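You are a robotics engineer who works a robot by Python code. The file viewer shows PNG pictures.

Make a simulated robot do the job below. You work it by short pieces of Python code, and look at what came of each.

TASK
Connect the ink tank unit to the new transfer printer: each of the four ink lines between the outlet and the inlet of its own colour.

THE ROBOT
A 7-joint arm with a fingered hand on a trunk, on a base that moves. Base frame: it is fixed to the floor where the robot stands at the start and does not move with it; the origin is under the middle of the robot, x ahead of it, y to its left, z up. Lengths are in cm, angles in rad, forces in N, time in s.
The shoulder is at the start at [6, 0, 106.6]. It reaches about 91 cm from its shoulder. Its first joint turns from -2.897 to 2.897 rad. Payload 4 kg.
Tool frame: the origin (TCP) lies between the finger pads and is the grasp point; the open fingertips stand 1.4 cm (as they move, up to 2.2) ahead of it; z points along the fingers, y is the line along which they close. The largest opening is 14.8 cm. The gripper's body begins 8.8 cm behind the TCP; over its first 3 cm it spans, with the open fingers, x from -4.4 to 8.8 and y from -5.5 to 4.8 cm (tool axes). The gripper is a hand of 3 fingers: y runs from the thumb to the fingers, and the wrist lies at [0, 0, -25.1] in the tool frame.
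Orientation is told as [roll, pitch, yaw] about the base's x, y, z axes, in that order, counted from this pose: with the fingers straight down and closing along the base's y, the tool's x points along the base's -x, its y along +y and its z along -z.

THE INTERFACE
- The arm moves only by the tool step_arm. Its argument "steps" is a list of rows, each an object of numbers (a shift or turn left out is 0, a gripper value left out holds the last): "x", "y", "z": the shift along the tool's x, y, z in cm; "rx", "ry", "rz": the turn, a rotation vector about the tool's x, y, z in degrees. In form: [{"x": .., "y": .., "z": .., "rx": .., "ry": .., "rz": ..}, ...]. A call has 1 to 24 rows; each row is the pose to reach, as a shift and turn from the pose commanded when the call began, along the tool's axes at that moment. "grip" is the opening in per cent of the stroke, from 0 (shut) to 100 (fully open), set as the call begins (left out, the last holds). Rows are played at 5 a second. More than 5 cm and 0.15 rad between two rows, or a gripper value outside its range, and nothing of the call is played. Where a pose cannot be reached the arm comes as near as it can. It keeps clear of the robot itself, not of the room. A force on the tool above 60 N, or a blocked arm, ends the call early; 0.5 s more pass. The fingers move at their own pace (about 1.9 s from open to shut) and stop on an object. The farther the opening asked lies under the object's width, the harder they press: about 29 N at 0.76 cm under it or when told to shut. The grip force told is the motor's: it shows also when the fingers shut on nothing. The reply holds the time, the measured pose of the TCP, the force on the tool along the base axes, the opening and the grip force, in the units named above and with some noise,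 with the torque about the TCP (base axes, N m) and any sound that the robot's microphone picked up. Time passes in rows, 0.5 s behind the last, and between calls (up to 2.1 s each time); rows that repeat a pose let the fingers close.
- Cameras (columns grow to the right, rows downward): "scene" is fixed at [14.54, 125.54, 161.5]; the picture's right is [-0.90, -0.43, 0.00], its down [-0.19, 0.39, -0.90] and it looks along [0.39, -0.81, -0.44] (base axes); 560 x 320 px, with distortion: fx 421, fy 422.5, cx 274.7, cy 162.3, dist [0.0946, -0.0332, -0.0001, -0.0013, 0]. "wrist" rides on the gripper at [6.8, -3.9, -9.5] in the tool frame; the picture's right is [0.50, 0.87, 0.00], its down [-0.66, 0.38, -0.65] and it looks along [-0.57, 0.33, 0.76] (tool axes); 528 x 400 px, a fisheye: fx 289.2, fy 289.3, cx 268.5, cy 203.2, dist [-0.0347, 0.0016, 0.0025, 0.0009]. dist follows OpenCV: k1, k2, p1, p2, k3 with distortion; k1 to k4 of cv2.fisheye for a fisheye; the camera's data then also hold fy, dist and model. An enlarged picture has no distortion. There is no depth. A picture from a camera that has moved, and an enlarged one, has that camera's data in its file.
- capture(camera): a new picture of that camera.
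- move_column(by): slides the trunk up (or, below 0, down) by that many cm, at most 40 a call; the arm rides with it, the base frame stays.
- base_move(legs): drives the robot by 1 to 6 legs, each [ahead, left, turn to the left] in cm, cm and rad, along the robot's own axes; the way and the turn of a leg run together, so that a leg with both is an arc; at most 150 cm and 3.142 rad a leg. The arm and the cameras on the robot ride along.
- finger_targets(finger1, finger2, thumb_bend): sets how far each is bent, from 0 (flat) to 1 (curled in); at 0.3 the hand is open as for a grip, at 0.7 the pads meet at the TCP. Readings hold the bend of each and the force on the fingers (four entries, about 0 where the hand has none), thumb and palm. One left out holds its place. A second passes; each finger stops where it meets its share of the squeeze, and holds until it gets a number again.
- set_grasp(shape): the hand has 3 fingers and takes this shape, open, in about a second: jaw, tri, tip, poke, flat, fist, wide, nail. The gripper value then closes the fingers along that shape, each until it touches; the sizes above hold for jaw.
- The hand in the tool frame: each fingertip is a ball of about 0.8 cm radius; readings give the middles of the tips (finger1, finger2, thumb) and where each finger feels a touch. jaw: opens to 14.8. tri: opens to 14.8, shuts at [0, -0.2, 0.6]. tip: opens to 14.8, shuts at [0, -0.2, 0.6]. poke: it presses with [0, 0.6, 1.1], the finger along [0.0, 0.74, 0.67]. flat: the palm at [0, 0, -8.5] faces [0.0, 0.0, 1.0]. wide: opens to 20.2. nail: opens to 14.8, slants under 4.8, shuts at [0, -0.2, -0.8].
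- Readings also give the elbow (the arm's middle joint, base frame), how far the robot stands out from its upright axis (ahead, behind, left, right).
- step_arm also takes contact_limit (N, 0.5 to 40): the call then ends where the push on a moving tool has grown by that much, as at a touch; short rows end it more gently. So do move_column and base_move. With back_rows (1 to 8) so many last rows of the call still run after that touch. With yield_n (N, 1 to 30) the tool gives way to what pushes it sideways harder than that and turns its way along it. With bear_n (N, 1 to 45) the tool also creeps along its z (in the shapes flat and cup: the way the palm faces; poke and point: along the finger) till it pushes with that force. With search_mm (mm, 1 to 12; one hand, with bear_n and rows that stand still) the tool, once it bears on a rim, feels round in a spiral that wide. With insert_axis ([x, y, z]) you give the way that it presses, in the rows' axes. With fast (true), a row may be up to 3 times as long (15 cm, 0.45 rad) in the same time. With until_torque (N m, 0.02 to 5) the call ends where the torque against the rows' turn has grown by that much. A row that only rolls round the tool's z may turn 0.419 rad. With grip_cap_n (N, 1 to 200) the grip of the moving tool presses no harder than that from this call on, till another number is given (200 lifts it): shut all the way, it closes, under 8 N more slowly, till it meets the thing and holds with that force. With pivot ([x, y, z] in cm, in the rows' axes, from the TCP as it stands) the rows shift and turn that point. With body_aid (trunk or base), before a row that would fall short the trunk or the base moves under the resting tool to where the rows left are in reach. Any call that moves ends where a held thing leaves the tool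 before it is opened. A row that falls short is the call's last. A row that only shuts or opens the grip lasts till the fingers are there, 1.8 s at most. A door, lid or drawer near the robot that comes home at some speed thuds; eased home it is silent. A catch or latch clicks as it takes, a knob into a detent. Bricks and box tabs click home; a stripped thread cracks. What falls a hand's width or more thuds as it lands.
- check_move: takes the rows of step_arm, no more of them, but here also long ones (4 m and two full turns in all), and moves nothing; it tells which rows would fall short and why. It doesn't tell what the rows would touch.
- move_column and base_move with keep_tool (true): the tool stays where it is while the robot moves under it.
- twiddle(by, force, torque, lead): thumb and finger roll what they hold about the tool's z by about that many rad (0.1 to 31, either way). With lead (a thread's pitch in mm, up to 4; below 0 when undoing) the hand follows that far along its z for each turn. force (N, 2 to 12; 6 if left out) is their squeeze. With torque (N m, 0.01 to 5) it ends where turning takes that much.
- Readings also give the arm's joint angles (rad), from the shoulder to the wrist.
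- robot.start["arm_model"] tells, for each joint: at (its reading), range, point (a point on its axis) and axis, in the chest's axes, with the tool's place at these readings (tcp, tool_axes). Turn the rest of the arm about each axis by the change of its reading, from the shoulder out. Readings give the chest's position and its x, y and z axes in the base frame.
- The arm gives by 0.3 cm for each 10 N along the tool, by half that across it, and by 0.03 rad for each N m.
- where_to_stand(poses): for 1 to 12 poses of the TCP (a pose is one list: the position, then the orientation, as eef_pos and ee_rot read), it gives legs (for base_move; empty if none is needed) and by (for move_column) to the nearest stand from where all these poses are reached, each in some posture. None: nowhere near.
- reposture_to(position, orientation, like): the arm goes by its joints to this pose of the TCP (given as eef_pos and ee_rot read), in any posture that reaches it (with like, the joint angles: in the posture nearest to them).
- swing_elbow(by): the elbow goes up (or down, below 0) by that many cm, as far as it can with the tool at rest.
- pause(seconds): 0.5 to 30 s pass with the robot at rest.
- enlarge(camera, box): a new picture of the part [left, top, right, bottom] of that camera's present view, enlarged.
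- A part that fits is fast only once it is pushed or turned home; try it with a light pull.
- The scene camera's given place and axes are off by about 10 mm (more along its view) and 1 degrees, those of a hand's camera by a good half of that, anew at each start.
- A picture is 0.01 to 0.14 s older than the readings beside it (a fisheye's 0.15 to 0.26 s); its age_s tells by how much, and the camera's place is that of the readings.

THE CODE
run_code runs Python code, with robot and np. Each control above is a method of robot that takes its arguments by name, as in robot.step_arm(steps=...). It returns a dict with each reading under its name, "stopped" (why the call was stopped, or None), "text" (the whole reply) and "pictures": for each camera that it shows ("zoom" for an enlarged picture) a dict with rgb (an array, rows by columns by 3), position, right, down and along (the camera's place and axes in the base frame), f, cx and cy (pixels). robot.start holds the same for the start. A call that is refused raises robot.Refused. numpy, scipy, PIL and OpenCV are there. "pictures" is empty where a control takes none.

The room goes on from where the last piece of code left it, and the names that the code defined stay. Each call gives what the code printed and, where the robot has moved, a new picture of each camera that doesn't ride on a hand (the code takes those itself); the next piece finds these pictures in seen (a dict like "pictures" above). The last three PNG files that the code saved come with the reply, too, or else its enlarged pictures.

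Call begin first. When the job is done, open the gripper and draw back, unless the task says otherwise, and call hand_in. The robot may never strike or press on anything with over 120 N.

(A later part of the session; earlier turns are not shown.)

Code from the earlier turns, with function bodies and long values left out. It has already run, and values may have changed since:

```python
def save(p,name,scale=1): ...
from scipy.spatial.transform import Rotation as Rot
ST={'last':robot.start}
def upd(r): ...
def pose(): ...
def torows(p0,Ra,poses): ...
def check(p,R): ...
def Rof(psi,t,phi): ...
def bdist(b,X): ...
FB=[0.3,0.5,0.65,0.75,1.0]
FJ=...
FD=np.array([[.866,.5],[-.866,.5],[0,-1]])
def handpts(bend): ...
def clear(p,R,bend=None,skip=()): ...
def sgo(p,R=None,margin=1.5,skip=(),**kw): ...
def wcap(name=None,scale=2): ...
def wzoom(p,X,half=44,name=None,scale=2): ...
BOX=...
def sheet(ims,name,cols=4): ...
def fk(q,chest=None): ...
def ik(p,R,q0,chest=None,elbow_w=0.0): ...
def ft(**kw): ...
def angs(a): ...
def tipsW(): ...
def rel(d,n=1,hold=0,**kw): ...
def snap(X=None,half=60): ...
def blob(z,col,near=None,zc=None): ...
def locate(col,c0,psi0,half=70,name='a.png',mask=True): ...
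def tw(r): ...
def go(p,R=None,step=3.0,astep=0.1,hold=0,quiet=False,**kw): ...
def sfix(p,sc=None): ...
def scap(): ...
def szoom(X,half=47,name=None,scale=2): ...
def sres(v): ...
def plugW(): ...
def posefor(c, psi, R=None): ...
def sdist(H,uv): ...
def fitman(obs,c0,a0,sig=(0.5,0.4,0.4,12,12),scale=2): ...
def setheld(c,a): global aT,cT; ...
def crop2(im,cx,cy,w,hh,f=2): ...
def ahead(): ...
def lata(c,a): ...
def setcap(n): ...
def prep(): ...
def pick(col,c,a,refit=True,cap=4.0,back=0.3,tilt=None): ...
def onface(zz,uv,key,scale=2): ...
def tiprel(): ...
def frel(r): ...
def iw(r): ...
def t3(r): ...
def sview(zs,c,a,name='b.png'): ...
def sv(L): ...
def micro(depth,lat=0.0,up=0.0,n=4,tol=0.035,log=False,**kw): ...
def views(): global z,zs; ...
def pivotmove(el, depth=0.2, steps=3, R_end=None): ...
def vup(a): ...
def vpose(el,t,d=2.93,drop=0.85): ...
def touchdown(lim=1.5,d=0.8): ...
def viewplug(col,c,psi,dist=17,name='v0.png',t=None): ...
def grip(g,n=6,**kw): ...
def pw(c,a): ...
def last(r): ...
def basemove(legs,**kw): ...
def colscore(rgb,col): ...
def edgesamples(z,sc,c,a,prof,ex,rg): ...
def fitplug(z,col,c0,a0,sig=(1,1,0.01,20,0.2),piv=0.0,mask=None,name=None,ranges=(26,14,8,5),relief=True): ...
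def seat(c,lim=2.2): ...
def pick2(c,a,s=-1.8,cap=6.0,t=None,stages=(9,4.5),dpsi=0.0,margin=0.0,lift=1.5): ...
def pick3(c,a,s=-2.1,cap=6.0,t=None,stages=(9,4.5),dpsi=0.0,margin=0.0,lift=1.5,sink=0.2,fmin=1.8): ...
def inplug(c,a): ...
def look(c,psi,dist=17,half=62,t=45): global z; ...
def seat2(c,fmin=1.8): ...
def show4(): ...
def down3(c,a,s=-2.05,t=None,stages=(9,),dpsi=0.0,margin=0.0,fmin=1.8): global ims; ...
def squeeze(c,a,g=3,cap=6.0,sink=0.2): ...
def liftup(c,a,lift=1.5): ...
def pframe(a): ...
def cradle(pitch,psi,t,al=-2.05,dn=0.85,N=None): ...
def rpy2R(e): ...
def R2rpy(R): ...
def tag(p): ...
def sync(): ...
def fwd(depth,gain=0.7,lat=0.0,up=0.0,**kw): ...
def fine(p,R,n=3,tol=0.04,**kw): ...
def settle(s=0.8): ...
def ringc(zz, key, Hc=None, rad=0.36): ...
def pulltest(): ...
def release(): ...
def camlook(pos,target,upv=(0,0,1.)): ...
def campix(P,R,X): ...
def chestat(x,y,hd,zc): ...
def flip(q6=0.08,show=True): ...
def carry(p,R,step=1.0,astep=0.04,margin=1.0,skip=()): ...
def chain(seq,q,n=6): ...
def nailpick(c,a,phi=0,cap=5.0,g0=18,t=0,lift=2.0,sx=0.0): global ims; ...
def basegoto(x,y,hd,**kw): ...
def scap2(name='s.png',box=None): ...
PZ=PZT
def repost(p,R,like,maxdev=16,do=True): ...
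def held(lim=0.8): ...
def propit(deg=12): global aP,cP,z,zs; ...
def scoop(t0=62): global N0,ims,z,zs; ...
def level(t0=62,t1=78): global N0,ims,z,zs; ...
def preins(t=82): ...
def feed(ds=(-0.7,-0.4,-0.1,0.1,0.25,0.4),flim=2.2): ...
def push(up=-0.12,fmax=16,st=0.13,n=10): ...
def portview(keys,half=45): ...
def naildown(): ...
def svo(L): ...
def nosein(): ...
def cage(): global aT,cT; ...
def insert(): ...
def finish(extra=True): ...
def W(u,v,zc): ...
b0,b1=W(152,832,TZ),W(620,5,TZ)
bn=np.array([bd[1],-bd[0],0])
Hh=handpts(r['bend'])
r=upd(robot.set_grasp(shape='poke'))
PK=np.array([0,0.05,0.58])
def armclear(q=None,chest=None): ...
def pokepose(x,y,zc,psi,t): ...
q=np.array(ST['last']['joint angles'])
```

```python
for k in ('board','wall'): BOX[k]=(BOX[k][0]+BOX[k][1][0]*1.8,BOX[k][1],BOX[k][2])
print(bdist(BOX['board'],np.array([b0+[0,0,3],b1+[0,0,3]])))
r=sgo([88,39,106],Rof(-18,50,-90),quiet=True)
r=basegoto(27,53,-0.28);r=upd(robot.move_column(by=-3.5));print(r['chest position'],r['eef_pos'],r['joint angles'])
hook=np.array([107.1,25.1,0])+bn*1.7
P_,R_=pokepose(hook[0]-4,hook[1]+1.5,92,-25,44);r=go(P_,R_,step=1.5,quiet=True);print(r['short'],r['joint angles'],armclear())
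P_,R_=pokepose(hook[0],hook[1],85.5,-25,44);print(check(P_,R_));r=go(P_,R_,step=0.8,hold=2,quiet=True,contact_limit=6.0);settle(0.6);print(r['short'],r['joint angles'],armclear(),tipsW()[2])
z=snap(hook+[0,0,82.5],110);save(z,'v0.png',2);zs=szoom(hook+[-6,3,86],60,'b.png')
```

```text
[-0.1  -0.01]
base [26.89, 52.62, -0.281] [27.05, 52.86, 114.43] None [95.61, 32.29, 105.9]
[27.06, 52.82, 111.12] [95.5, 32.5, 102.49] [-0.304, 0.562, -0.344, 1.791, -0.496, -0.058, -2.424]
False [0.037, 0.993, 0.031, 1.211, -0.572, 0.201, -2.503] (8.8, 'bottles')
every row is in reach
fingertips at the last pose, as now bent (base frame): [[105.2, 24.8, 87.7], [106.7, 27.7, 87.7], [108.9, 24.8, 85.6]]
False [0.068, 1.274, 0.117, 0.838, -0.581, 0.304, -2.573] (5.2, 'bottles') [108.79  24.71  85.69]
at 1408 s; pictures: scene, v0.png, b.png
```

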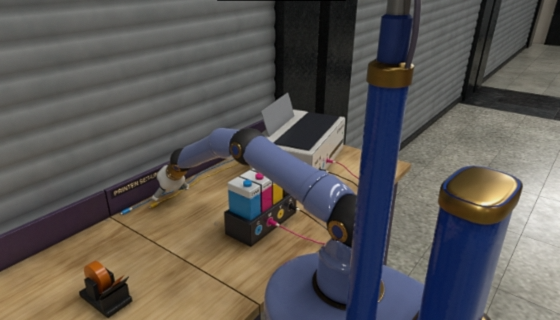

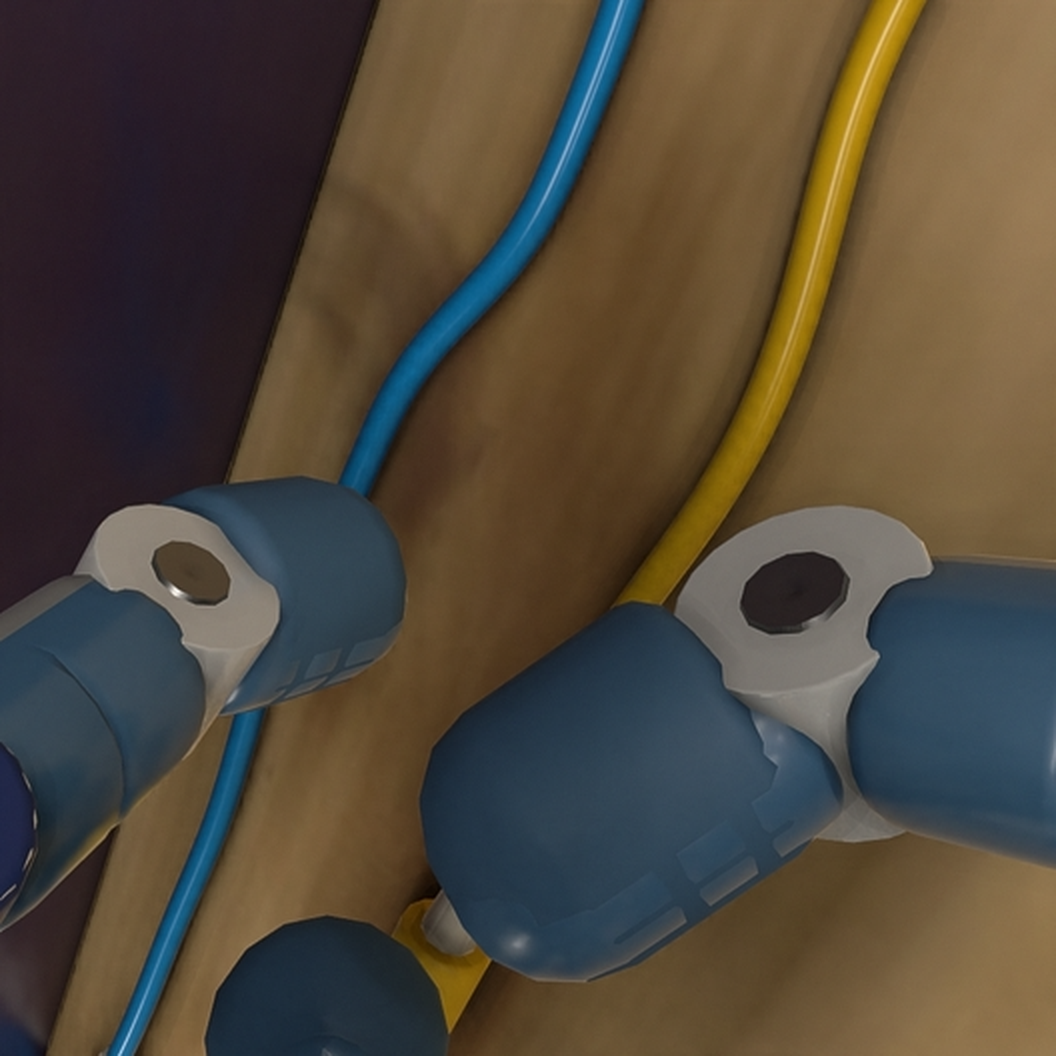

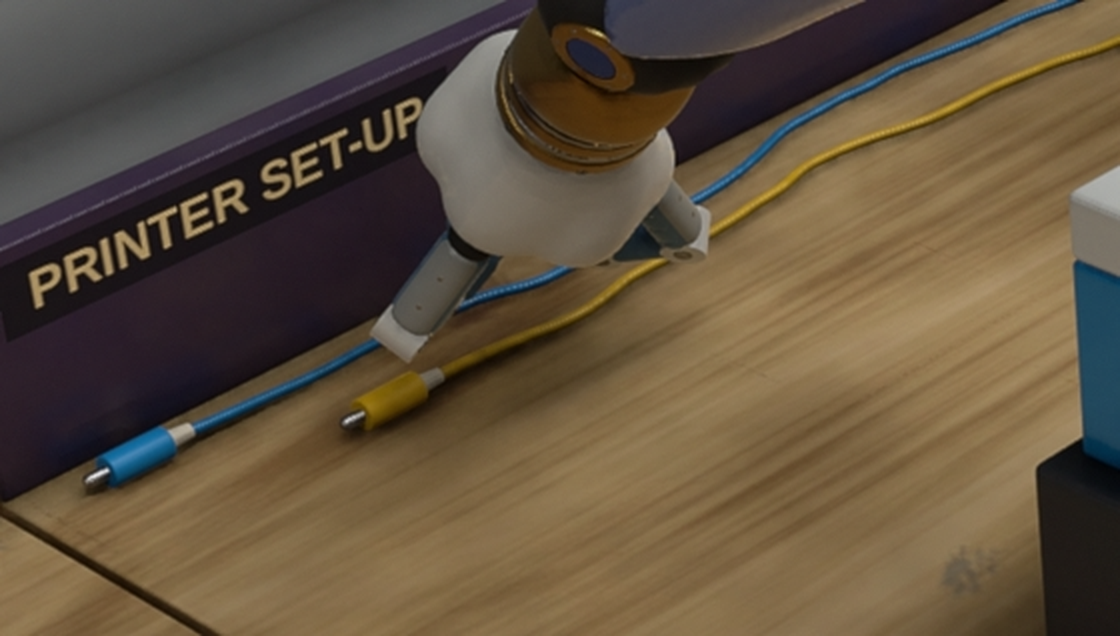

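```python
hook=np.array([107.1,25.1,0])+bn*1.2
P_,R_=pokepose(hook[0],hook[1],84.2,-18,43);r=go(P_,R_,step=0.5,astep=0.03,hold=2,quiet=True,contact_limit=4.0);sync();print(r['joint angles'],armclear(),tipsW()[2])
r=rel([0,0,-1.6],n=16,contact_limit=1.5);r=settle(0.5);print(r['stopped'],r['mean force'],tipsW()[2],r['finger forces'],r.get('touch'),armclear())
ims=[snap(hook+[0,0,82.5],110)['rgb']]
def stroke(x,y,psi,t,n=12,bear=1.5):
    P,R=sync();tip=P+R@PK;P1,R1=pokepose(x,y,tip[2],psi,t);rv=Rot.from_matrix(R1@R.T).as_rotvec();tip1=P1+R1@PK
    way=[]
    for s in np.linspace(0,1,n+1)[1:]:
        Rs=Rot.from_rotvec(rv*s).as_matrix()@R;way.append((tip+(tip1-tip)*s-Rs@PK,Rs))
    r=upd(robot.step_arm(steps=torows(P,R,way+[way[-1]]),bear_n=bear));sync();print(r['stopped'],r['ft_force'],tipsW()[2],r['finger forces'][4],r['joint angles'],armclear());return r
if ST['last']['finger forces'][4]>0.5:
    stroke(102.5,26,-24,36)
ims.append(snap(None,110)['rgb']);sheet(ims,'a.png',2);zs=szoom(hook+[-6,3,84],60,'b.png')
```

```text
[0.175, 1.306, 0.3, 0.841, -0.604, 0.297, -2.801] (3.6, 'bottles') [108.58  25.01  84.31]
None [-0.33, -0.27, 1.82] [108.45  24.68  82.8 ] [0.1, 0.0, 0.0, 0.0, 1.8, 0.0] [None, None, [0.11, 0.24, 1.53]] (2.6, 'bottles')
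None [0.6, 0.5, 1.0] [102.44  26.33  82.91] 0.9 [0.127, 1.15, 0.161, 1.126, -0.585, 0.288, -2.604] (4.1, 'bottles')
at 1417 s; pictures: scene, a.png, b.png
```

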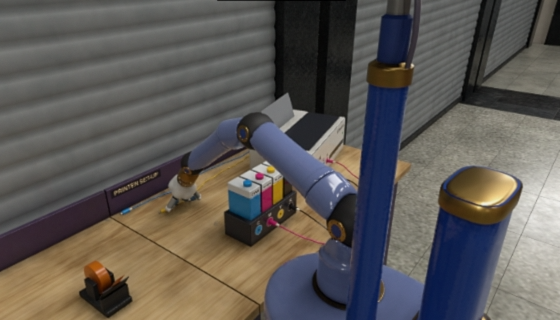

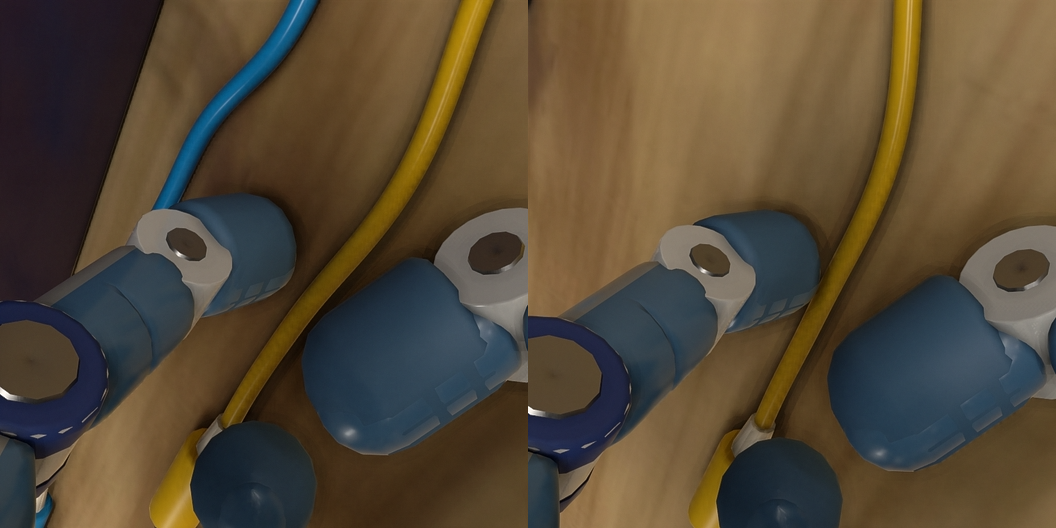

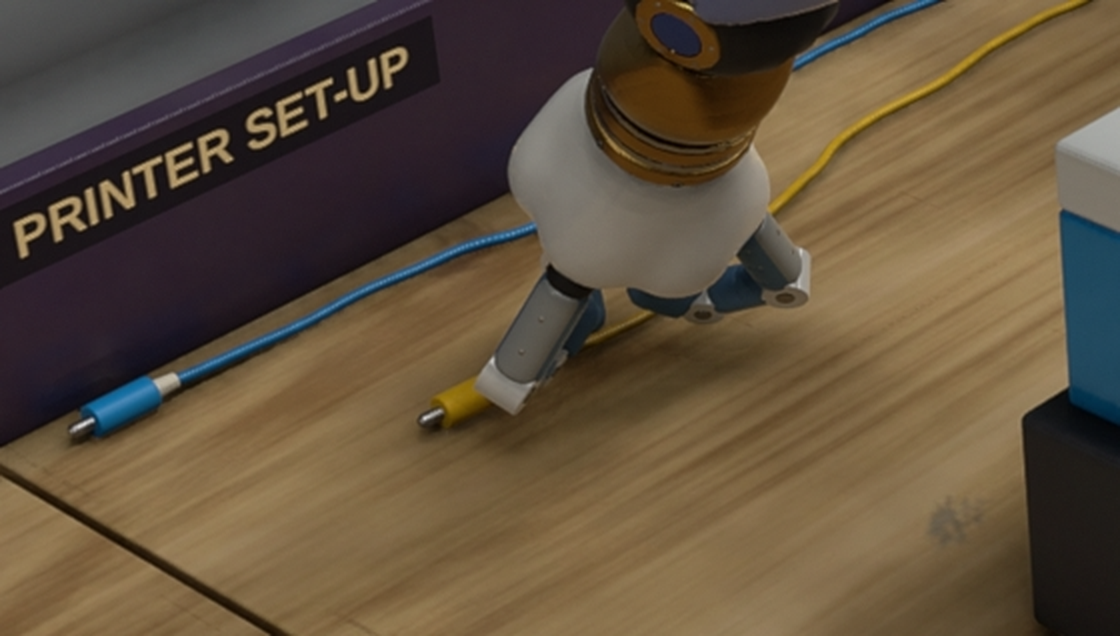

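```python
stroke(95.5,28.5,-28,25,n=14);ims=[snap(None,130)['rgb']]
stroke(89.5,31.5,-30,16,n=14);ims.append(snap(None,130)['rgb']);sheet(ims,'a.png',2);zs=szoom(tipsW()[2]+[0,2,2],60,'b.png')
```

```text
None [0.1, 0.3, -1.6] [95.77 28.3  83.09] 0.0 [0.154, 1.016, 0.19, 1.335, -0.543, 0.407, -2.564] (4.4, 'bottles')
None [0.0, -0.3, 0.2] [89.65 31.55 83.07] 0.1 [0.176, 0.918, 0.234, 1.497, -0.501, 0.515, -2.543] (4.2, 'bottles')
at 1423 s; pictures: scene, a.png, b.png
```

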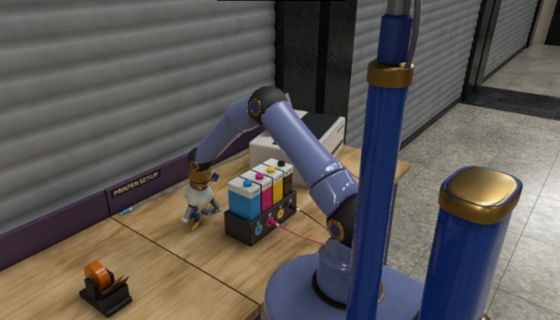

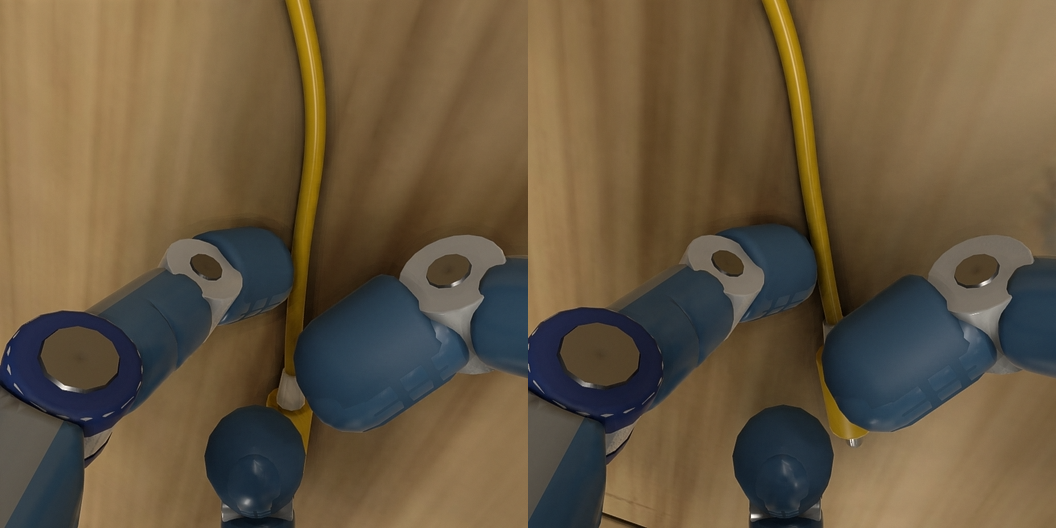

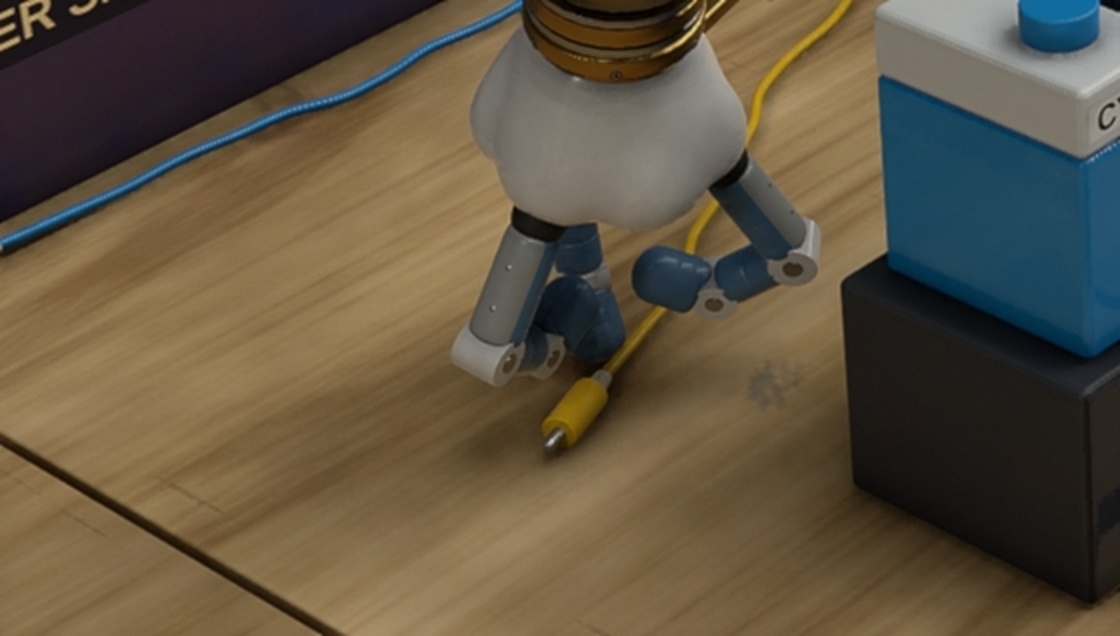

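```python
r=rel([1,0,8],n=6,hold=1);r=sgo([88,40,100],Rof(-25,10,-90),quiet=True);r=upd(robot.set_grasp(shape='nail'));grip(18,8);settle(0.5)
p=wcap('w.png');z=wzoom(p,[88,35,PZ],60);cY,aY=blob(z,'Y',np.array([88,35,PZ]));aY=aY if aY[1]>0 else -aY;print(cY,angs(aY));save(z,'v0.png',1)
q=np.array(ST['last']['joint angles']);print(q)
for phi in (0,180):
    print(phi)
    chain([(cY+[0,0,15],Rof(angs(aY)[0],0,phi),None),(cY,Rof(angs(aY)[0],0,phi),None),([86,50,100],Rof(80,20,phi),None),([86,57,125],Rof(40,60,phi),(24,55,-0.1,114)),([90,57,164],Rof(0,98,phi),None),([58,57,129],Rof(0,30,phi),None),([86,44.5,89],Rof(0,0,phi),None)],q.copy())
```

```text
[88.17 35.17 82.7 ] [99.89  0.  ]
[ 0.19  0.64  0.43  1.47 -0.37  0.94 -2.64]
0
   [88.17 35.17 97.7 ] [-0.06  0.79 -0.1   1.19  0.08  1.16 -0.5 ] 0.0 elbow [ 59.  45. 132.]
   [88.17 35.17 82.7 ] [-0.05  1.02 -0.08  1.26  0.09  0.87 -0.51] 0.0 elbow [ 62.  44. 126.]
   [ 86.  50. 100.] [-0.08  0.62  0.03  1.46  0.38  1.09 -0.19] 0.0 elbow [ 55.  47. 136.]
   [ 86.  57. 125.] [ 0.22  0.18  0.04  1.78  1.19  0.87 -0.09] 0.0 elbow [ 39.  52. 146.]
   [ 90.  57. 164.] [-0.29  0.06 -0.13  1.21 -0.38  0.17  1.95] 0.0 elbow [ 35.  55. 147.]
   [ 58.  57. 129.] [-0.4  -0.61 -0.06  2.07 -0.17  1.17  1.84] 0.0 elbow [ 15.  49. 144.]
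   [86.  44.5 89. ] [-0.06  0.94 -0.23  1.3   0.23  0.92  1.25] 0.0 elbow [ 59.  52. 131.]
180
   [88.17 35.17 97.7 ] [ 0.58  1.48  1.8   1.21 -1.57  1.81 -2.95] 0.39 elbow [ 57.  28. 115.]
   [88.17 35.17 82.7 ] [ 0.61  1.59  1.5   1.26 -1.57  1.5  -2.95] 0.23 elbow [ 57.  27. 110.]
   [ 86.  50. 100.] [ 0.62  1.46  1.79  1.46 -1.23  1.56 -2.35] 0.0 elbow [ 56.  27. 116.]
   [ 86.  57. 125.] [ 1.02  1.42  2.13  1.78 -1.35  1.03 -1.49] 0.0 elbow [ 47.  26. 121.]
   [ 90.  57. 164.] [ 0.75  0.76  2.11  1.21 -2.05  0.91 -0.69] 0.0 elbow [ 47.  40. 140.]
   [ 58.  57. 129.] [ 1.3   0.87  2.52  1.99 -0.91  1.68 -0.51] 3.76 elbow [ 36.  31. 138.]
   [86.  44.5 89. ] [ 0.71  1.47  1.44  1.3  -1.44  1.47 -1.09] 0.0 elbow [ 56.  33. 117.]
at 1432 s; pictures: scene, w.png, v0.png
```

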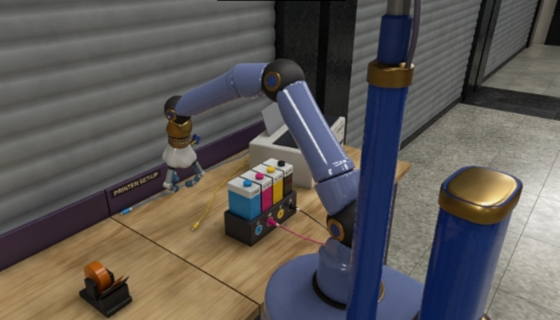

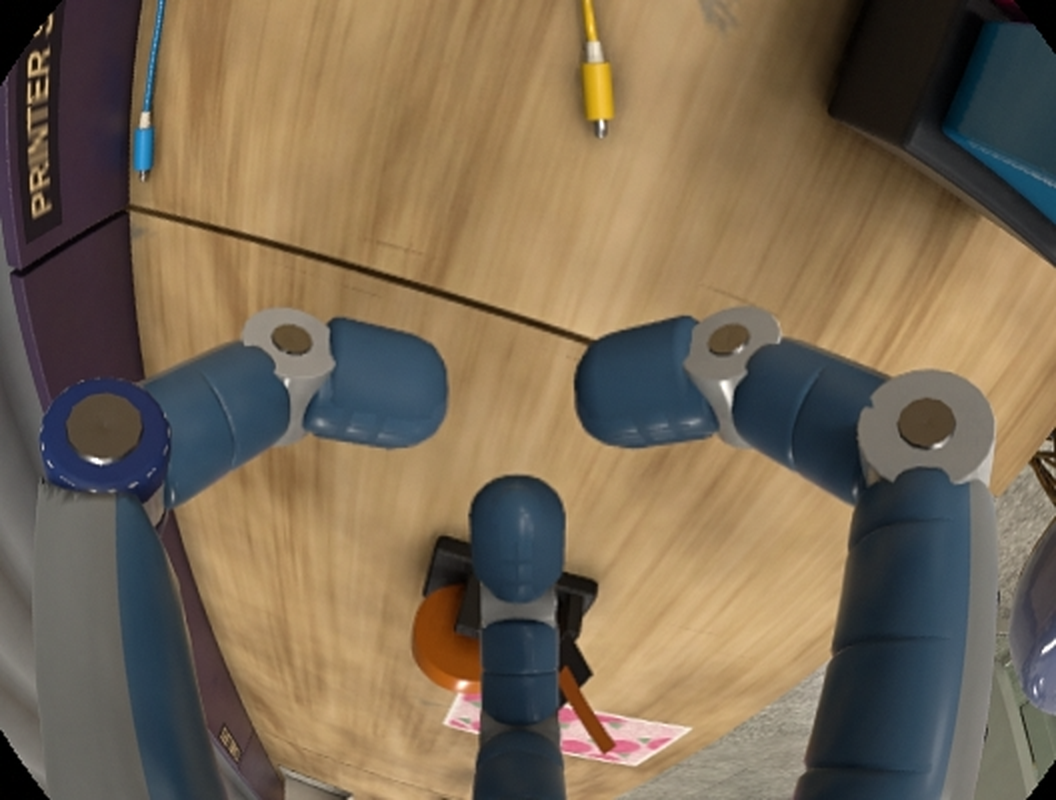

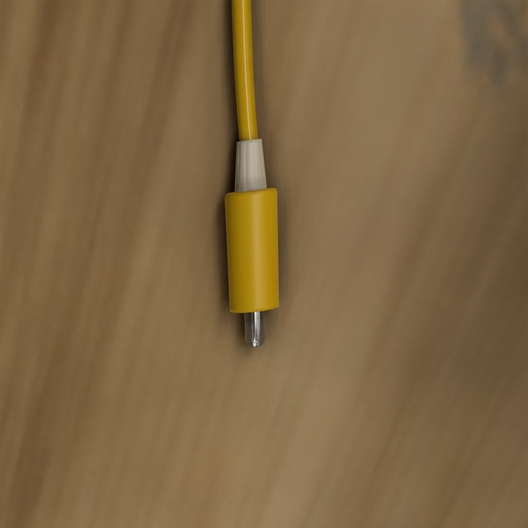

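```python
R=Rof(100,0,0);r=sgo([88,37,100],R,quiet=True);r=sgo(cY+[0,0,5.5]-R@[0,-0.5,0],R,quiet=True);settle(0.6);print(r['joint angles'],r['short'],armclear())
cY,aY=locate('Y',cY,100,half=62,name='v0.png',mask=True)
```

```text
[-0.056, 0.932, -0.086, 1.239, 0.087, 0.972, -0.504] False (11.2, 'bottles')
Traceback (most recent call last):
  File "code187", line 2, in <module>
    cY,aY=locate('Y',cY,100,half=62,name='v0.png',mask=True)
          ~~~~~~^^^^^^^^^^^^^^^^^^^^^^^^^^^^^^^^^^^^^^^^^^^^
  File "code23", line 18, in locate
    p=wcap();z=wzoom(p,c0,half);c,a=blob(z,col,np.array(c0))
                                ^^^
TypeError: cannot unpack non-iterable NoneType object
at 1440 s; pictures: scene, 2151_zoom.png
```

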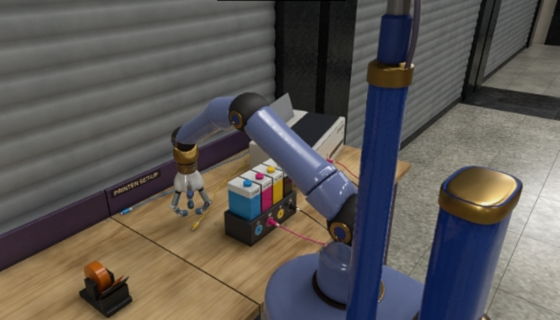

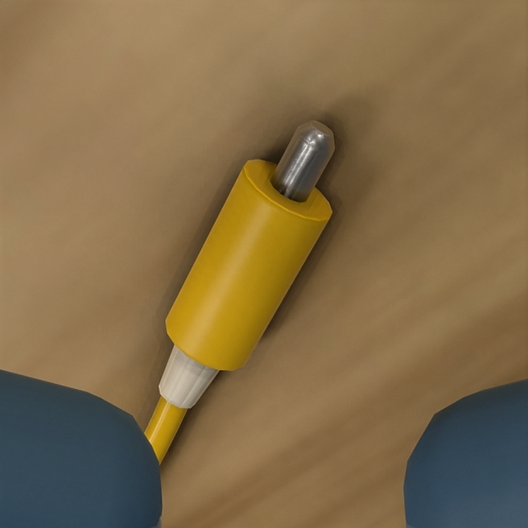

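```python
_csold=colscore
def colscore(rgb,col):
    if col=='Y':
        f=np.asarray(rgb).astype(float);S=f.sum(2)+30;return np.clip(((f[...,1]-f[...,2])/S-0.185)/0.05,-1,1)
    return _csold(rgb,col)
cY,aY=locate('Y',cY,100,half=62,name='v0.png',mask=True)
nailpick(cY,aY,phi=0,sx=-0.1,cap=5.0)
```

```text
fit [87.73 35.18 82.7 ] [100.84  -0.  ] dx [ 0.13  0.02  0.    0.46 -0.  ] n [111, 16] med 0.26
   open 2.72 lat [-1.59 -1.51  1.8 ] along [ 1.89 -1.87 -0.01] up [0.58 0.59 0.58] ff [0.1, 0.0, 0.0] F [0.04, 0.37, 0.13]
None [88.31, 35.34, 81.94]
   open 2.57 lat [-1.66 -1.46  1.63] along [ 1.65 -1.92 -0.13] up [0.24 0.24 0.2 ] ff [1.3, 0.5, 0.9] F [-0.03, -0.22, 1.46]
None [88.29, 35.28, 81.89]
   open 1.76 lat [-1.16 -1.24  1.12] along [ 1.2  -1.36 -0.  ] up [0.16 0.09 0.12] ff [1.4, 3.7, 7.0] F [-0.31, 0.0, 2.62]
open 1.76 [[1.22, 0.7, -0.95], [-1.34, 0.78, -0.87], [0.02, -1.58, -0.91]] ff [1.4, 3.7, 7.0] gf 5.1 [[1.25, 0.19, -0.98], [-1.11, 0.18, -0.78], [0.0, -1.28, -0.6]] [-0.31, 0.0, 2.62] None
in hand [ 0.02 -0.46 -0.79] [ 1.  0. -0.]
None
open 1.65 [[1.28, 0.76, -0.97], [-1.34, 0.8, -0.88], [0.01, -1.63, -0.85]] ff [1.3, 2.7, 3.8] gf 3.7 [[1.33, 0.13, -0.84], [-1.12, 0.22, -0.9], [-0.02, -1.09, -0.91]] [-0.05, -0.44, 0.25] None
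at 1452 s; pictures: scene, v0.png, a.png
```

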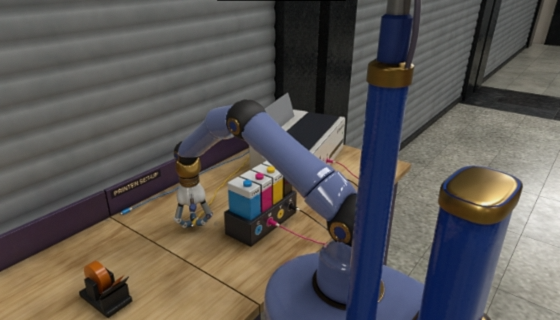

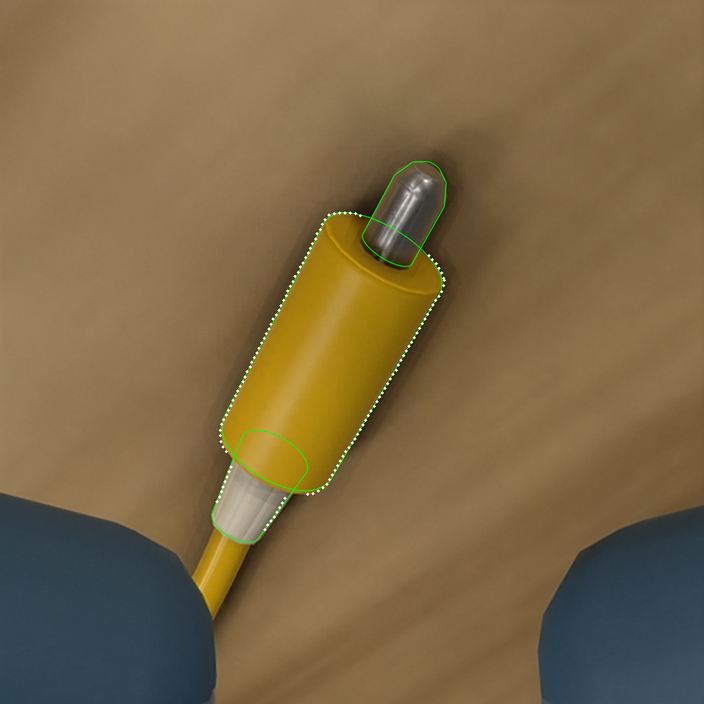

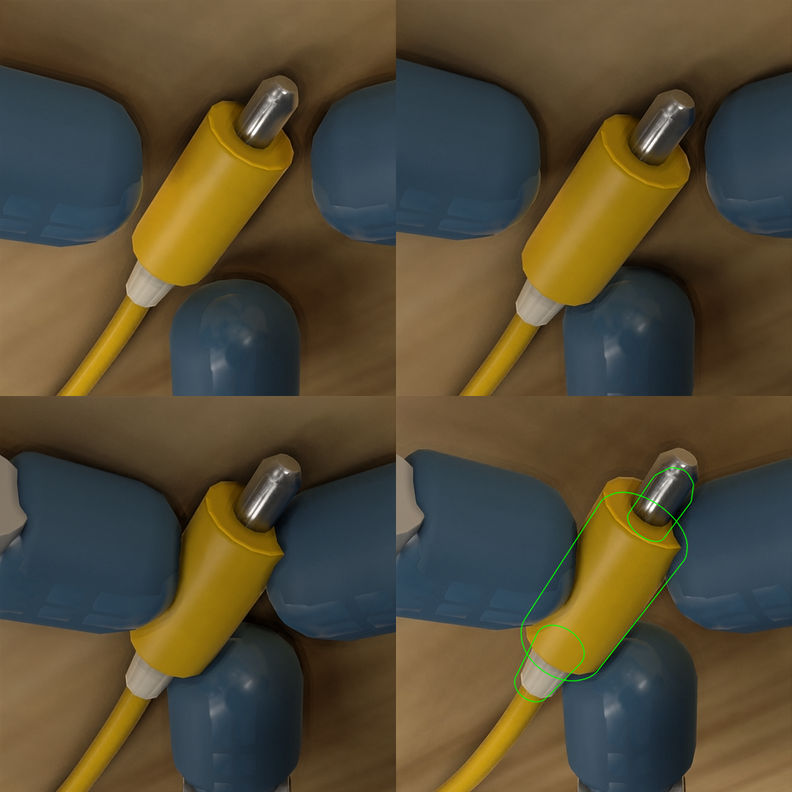

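```python
grip(0,5,grip_cap_n=7)
carry([89,47,91],Rof(95,12,0),step=1.5,astep=0.06,skip=('table',));carry([90,57,106],Rof(85,32,0),step=1.8,astep=0.07)
r=upd(robot.move_column(by=3.5));sc=scap2('s1.png')
carry([90,59,132],Rof(45,60,0),step=2.0,astep=0.08);sc=scap2()
```

```text
held? [1.9, 3.7, 5.4] [[1.27, 0.12, -0.97], [-1.1, 0.19, -0.92], [-0.01, -0.98, -0.85]] [89.  47.  90.9] [-0.11  0.88  0.02  1.25  0.22  1.08 -0.36]
  held? [1.9, 3.6, 5.4] [[1.31, 0.05, -0.95], [-1.15, 0.19, -0.89], [0.03, -1.05, -0.92]] [ 89.9  56.9 106.1] [-0.06  0.71  0.16  1.2   0.48  1.28 -0.16]
  held? [2.0, 3.7, 5.2] [[1.35, 0.07, -0.92], [-1.12, 0.19, -0.9], [0.01, -0.96, -0.88]] [ 90.1  59.1 132.2] [0.06 0.2  0.2  1.54 1.   0.93 0.18]
at 1463 s; pictures: scene, s1.png, s.png
```

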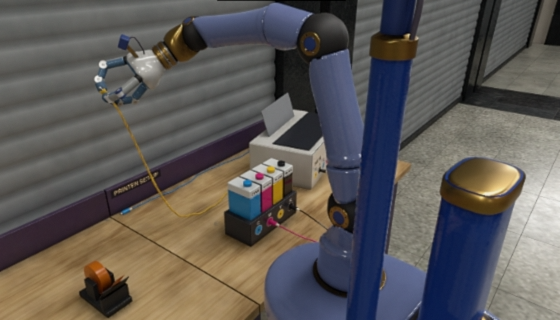

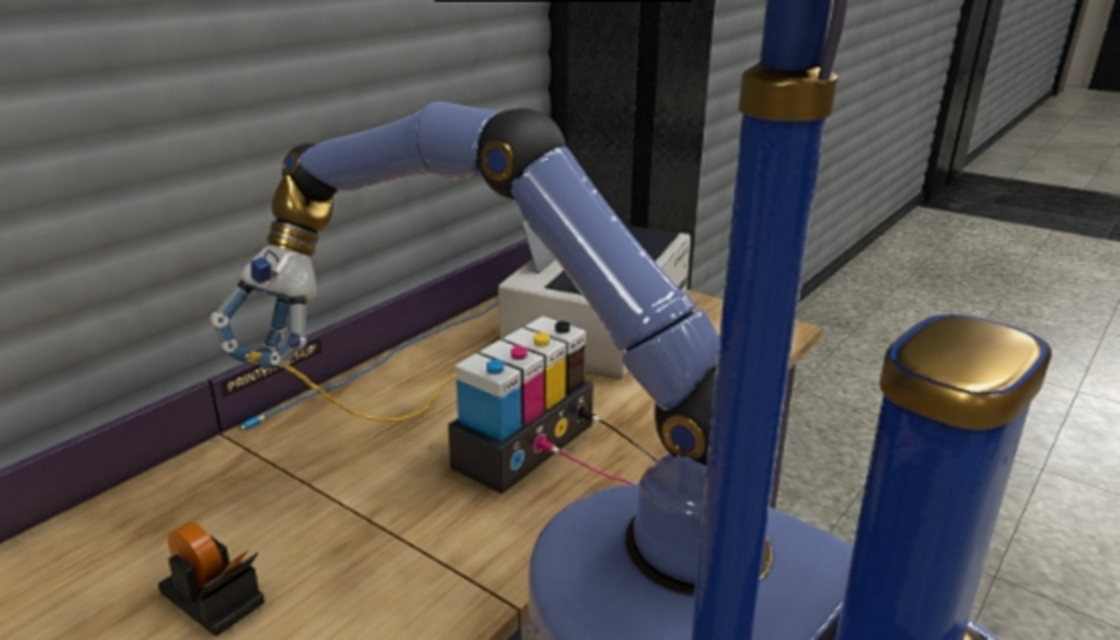

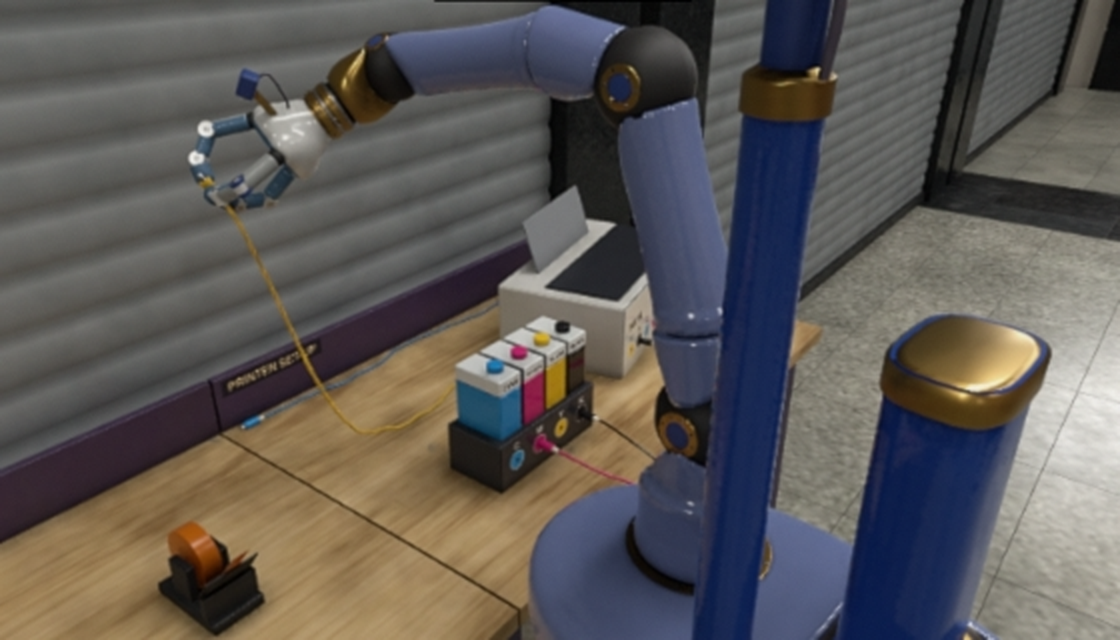

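```python
carry([90,59,152],Rof(15,85,0),step=1.8,astep=0.07);sc=scap2('s1.png')
carry([90,58,165],Rof(0,98,0),step=1.0,astep=0.05);settle(1.5);sc=scap2()
```

```text
held? [2.0, 3.3, 5.0] [[1.22, 0.01, -0.86], [-0.91, 0.21, -0.83], [-0.01, -1.13, -0.95]] [ 90.   58.9 151.8] [-0.   -0.08  0.29  1.59  1.06  0.29  0.53]
  held? [2.4, 3.5, 5.8] [[1.37, 0.14, -0.78], [-0.94, 0.12, -0.97], [-0.07, -1.03, -0.91]] [ 90.   58.  165.2] [ 1.14 -0.13  1.46  1.26 -0.26  0.19  1.95]
at 1472 s; pictures: scene, s1.png, s.png
```

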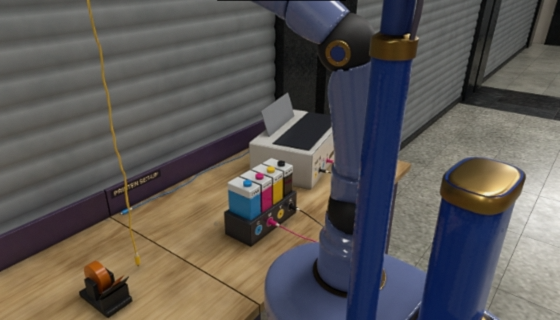

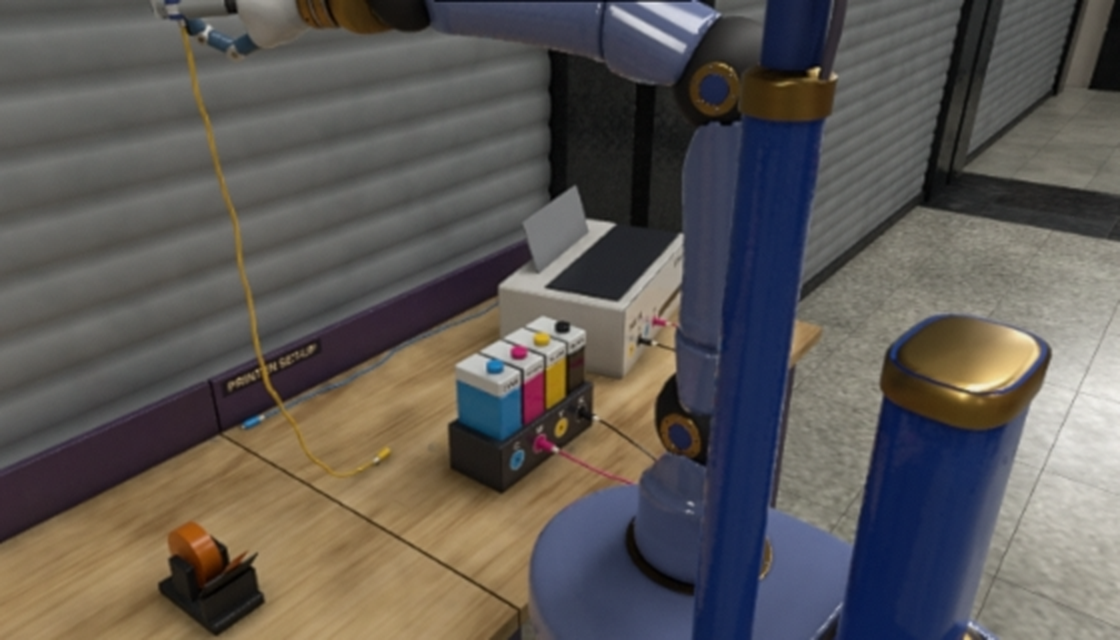

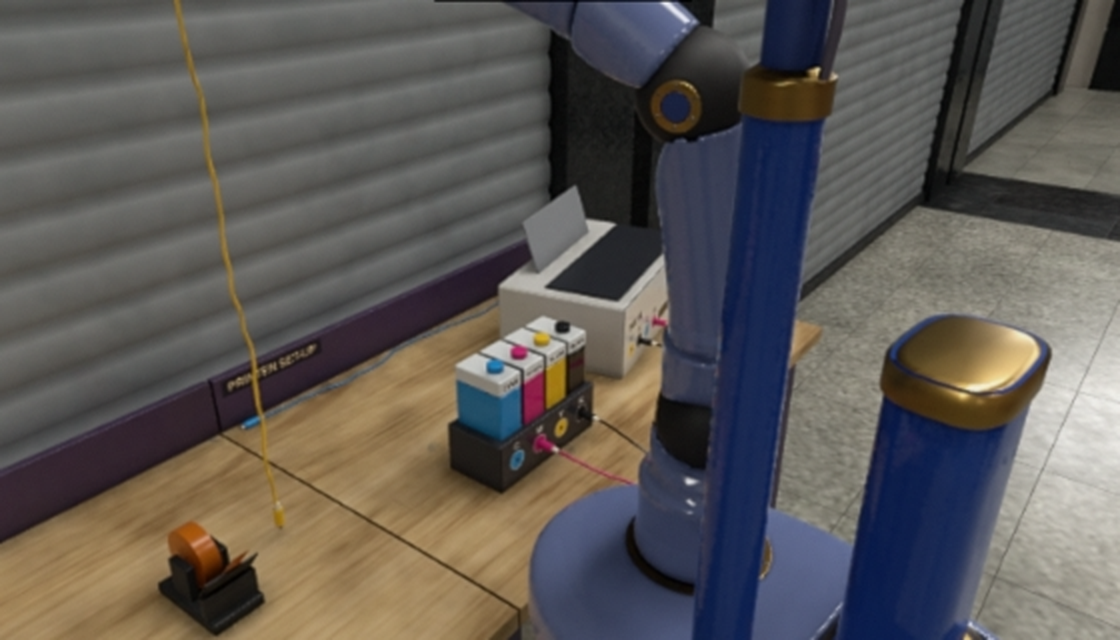

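```python
import inspect
print(pose())
```

```text
(array([ 90.05,  58.11, 165.12]), array([[-0.14, -0.  ,  0.99],
       [ 0.  , -1.  , -0.  ],
       [ 0.99,  0.  ,  0.14]]))
at 1472 s; pictures: none, as the robot has not moved
```

```python
WP=[(90,57,162,98),(76,60,151,80),(64,62,139,52),(58,57,129,30),(58,49,120,15),(66,45,111,8),(79,44.5,98,3),(86,44.5,89,0)]
p0,Ra=pose()
rows=torows(p0,Ra,[(np.array(w[:3],float),Rof(0,w[3],0)) for w in WP])
print(robot.check_move(steps=rows)['text'])
print(ST['last']['robot x, y, heading'],ST['last']['chest position'])
```

```text
every row is in reach
fingertips at the last pose, as now bent (base frame): [[86.8, 43.9, 89.8], [84.2, 43.9, 89.8], [85.5, 46.2, 89.8]]
[26.86, 52.63, -0.281] [26.94, 52.83, 114.49]
at 1472 s; pictures: scene
```

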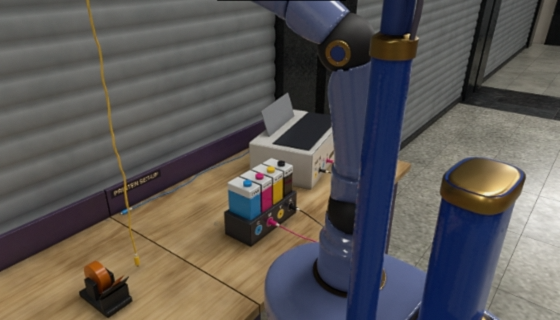

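```python
for w in WP:
    r=sgo(np.array(w[:3],float),Rof(0,w[3],0),step=2.0,astep=0.09,quiet=True)
    ok=held()
    if r['stopped'] or r['short'] or not ok: print('stop',w,r['stopped']);break
print(armclear())
```

```text
held? [2.4, 3.3, 5.7] [[1.28, 0.08, -0.89], [-1.05, 0.13, -0.88], [0.02, -0.94, -0.88]] [ 90.  57. 162.] [ 0.87 -0.14  1.16  1.41 -0.22  0.09  1.92]
  held? [2.8, 4.4, 6.6] [[1.26, 0.05, -0.93], [-1.03, 0.15, -0.87], [-0.02, -1.13, -0.9]] [ 75.9  59.9 151.1] [ 0.05 -0.52  0.41  1.85  0.01  0.37  1.77]
  held? [2.6, 4.4, 6.4] [[1.27, 0.06, -0.86], [-0.95, 0.18, -0.91], [0.03, -1.13, -0.96]] [ 64.1  62.2 138.8] [-0.09 -0.69  0.39  1.96  0.08  0.94  1.78]
  held? [2.1, 3.2, 5.3] [[1.33, 0.0, -0.9], [-0.88, 0.23, -0.97], [0.03, -1.1, -0.85]] [ 57.8  57.  129.2] [-0.16 -0.7   0.22  2.12  0.11  1.19  1.65]
  held? [2.1, 3.2, 5.0] [[1.32, -0.03, -0.95], [-0.87, 0.15, -0.94], [-0.02, -0.99, -0.81]] [ 58.2  48.9 120. ] [-0.16 -0.52  0.01  2.25  0.03  1.15  1.44]
  held? [2.1, 3.7, 5.3] [[1.25, -0.05, -0.93], [-0.92, 0.23, -0.85], [0.07, -1.09, -0.87]] [ 66.   45.  110.8] [-0.13 -0.09 -0.05  2.18  0.03  0.92  1.35]
  held? [2.0, 3.6, 5.2] [[1.25, -0.02, -0.86], [-0.91, 0.18, -0.85], [0.1, -1.01, -1.0]] [78.9 44.5 98.1] [-0.16  0.5  -0.03  1.83  0.04  0.77  1.4 ]
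  held? [2.0, 3.4, 5.1] [[1.29, 0.08, -0.95], [-0.89, 0.17, -0.86], [0.11, -0.96, -0.9]] [86.1 44.7 89.2] [-0.19  0.86 -0.04  1.48  0.04  0.81  1.42]
(14.3, 'bottles')
at 1489 s; pictures: scene
```

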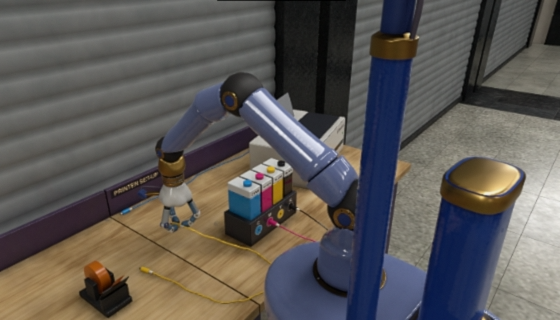

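```python
r=rel([2,0,0],n=2);r=upd(robot.move_column(by=-4.5));print(r['eef_pos'],r['chest position'],r['stopped']);held()
c,a,z1=naildown();print(c,a,angs(a))
```

```text
[88.15, 44.48, 84.65] [27.01, 52.83, 110.19] None
  held? [2.1, 3.2, 5.0] [[1.14, 0.01, -0.82], [-0.89, 0.22, -0.92], [0.05, -0.96, -0.95]] [88.2 44.5 84.6] [-0.19  0.91 -0.04  1.38  0.04  0.86  1.43]
[87.99 44.62 82.09] None
[88.01 45.08 82.7 ] [ 1. -0.  0.] [-0.12  0.  ]
at 1499 s; pictures: scene, 2223_zoom.png
```

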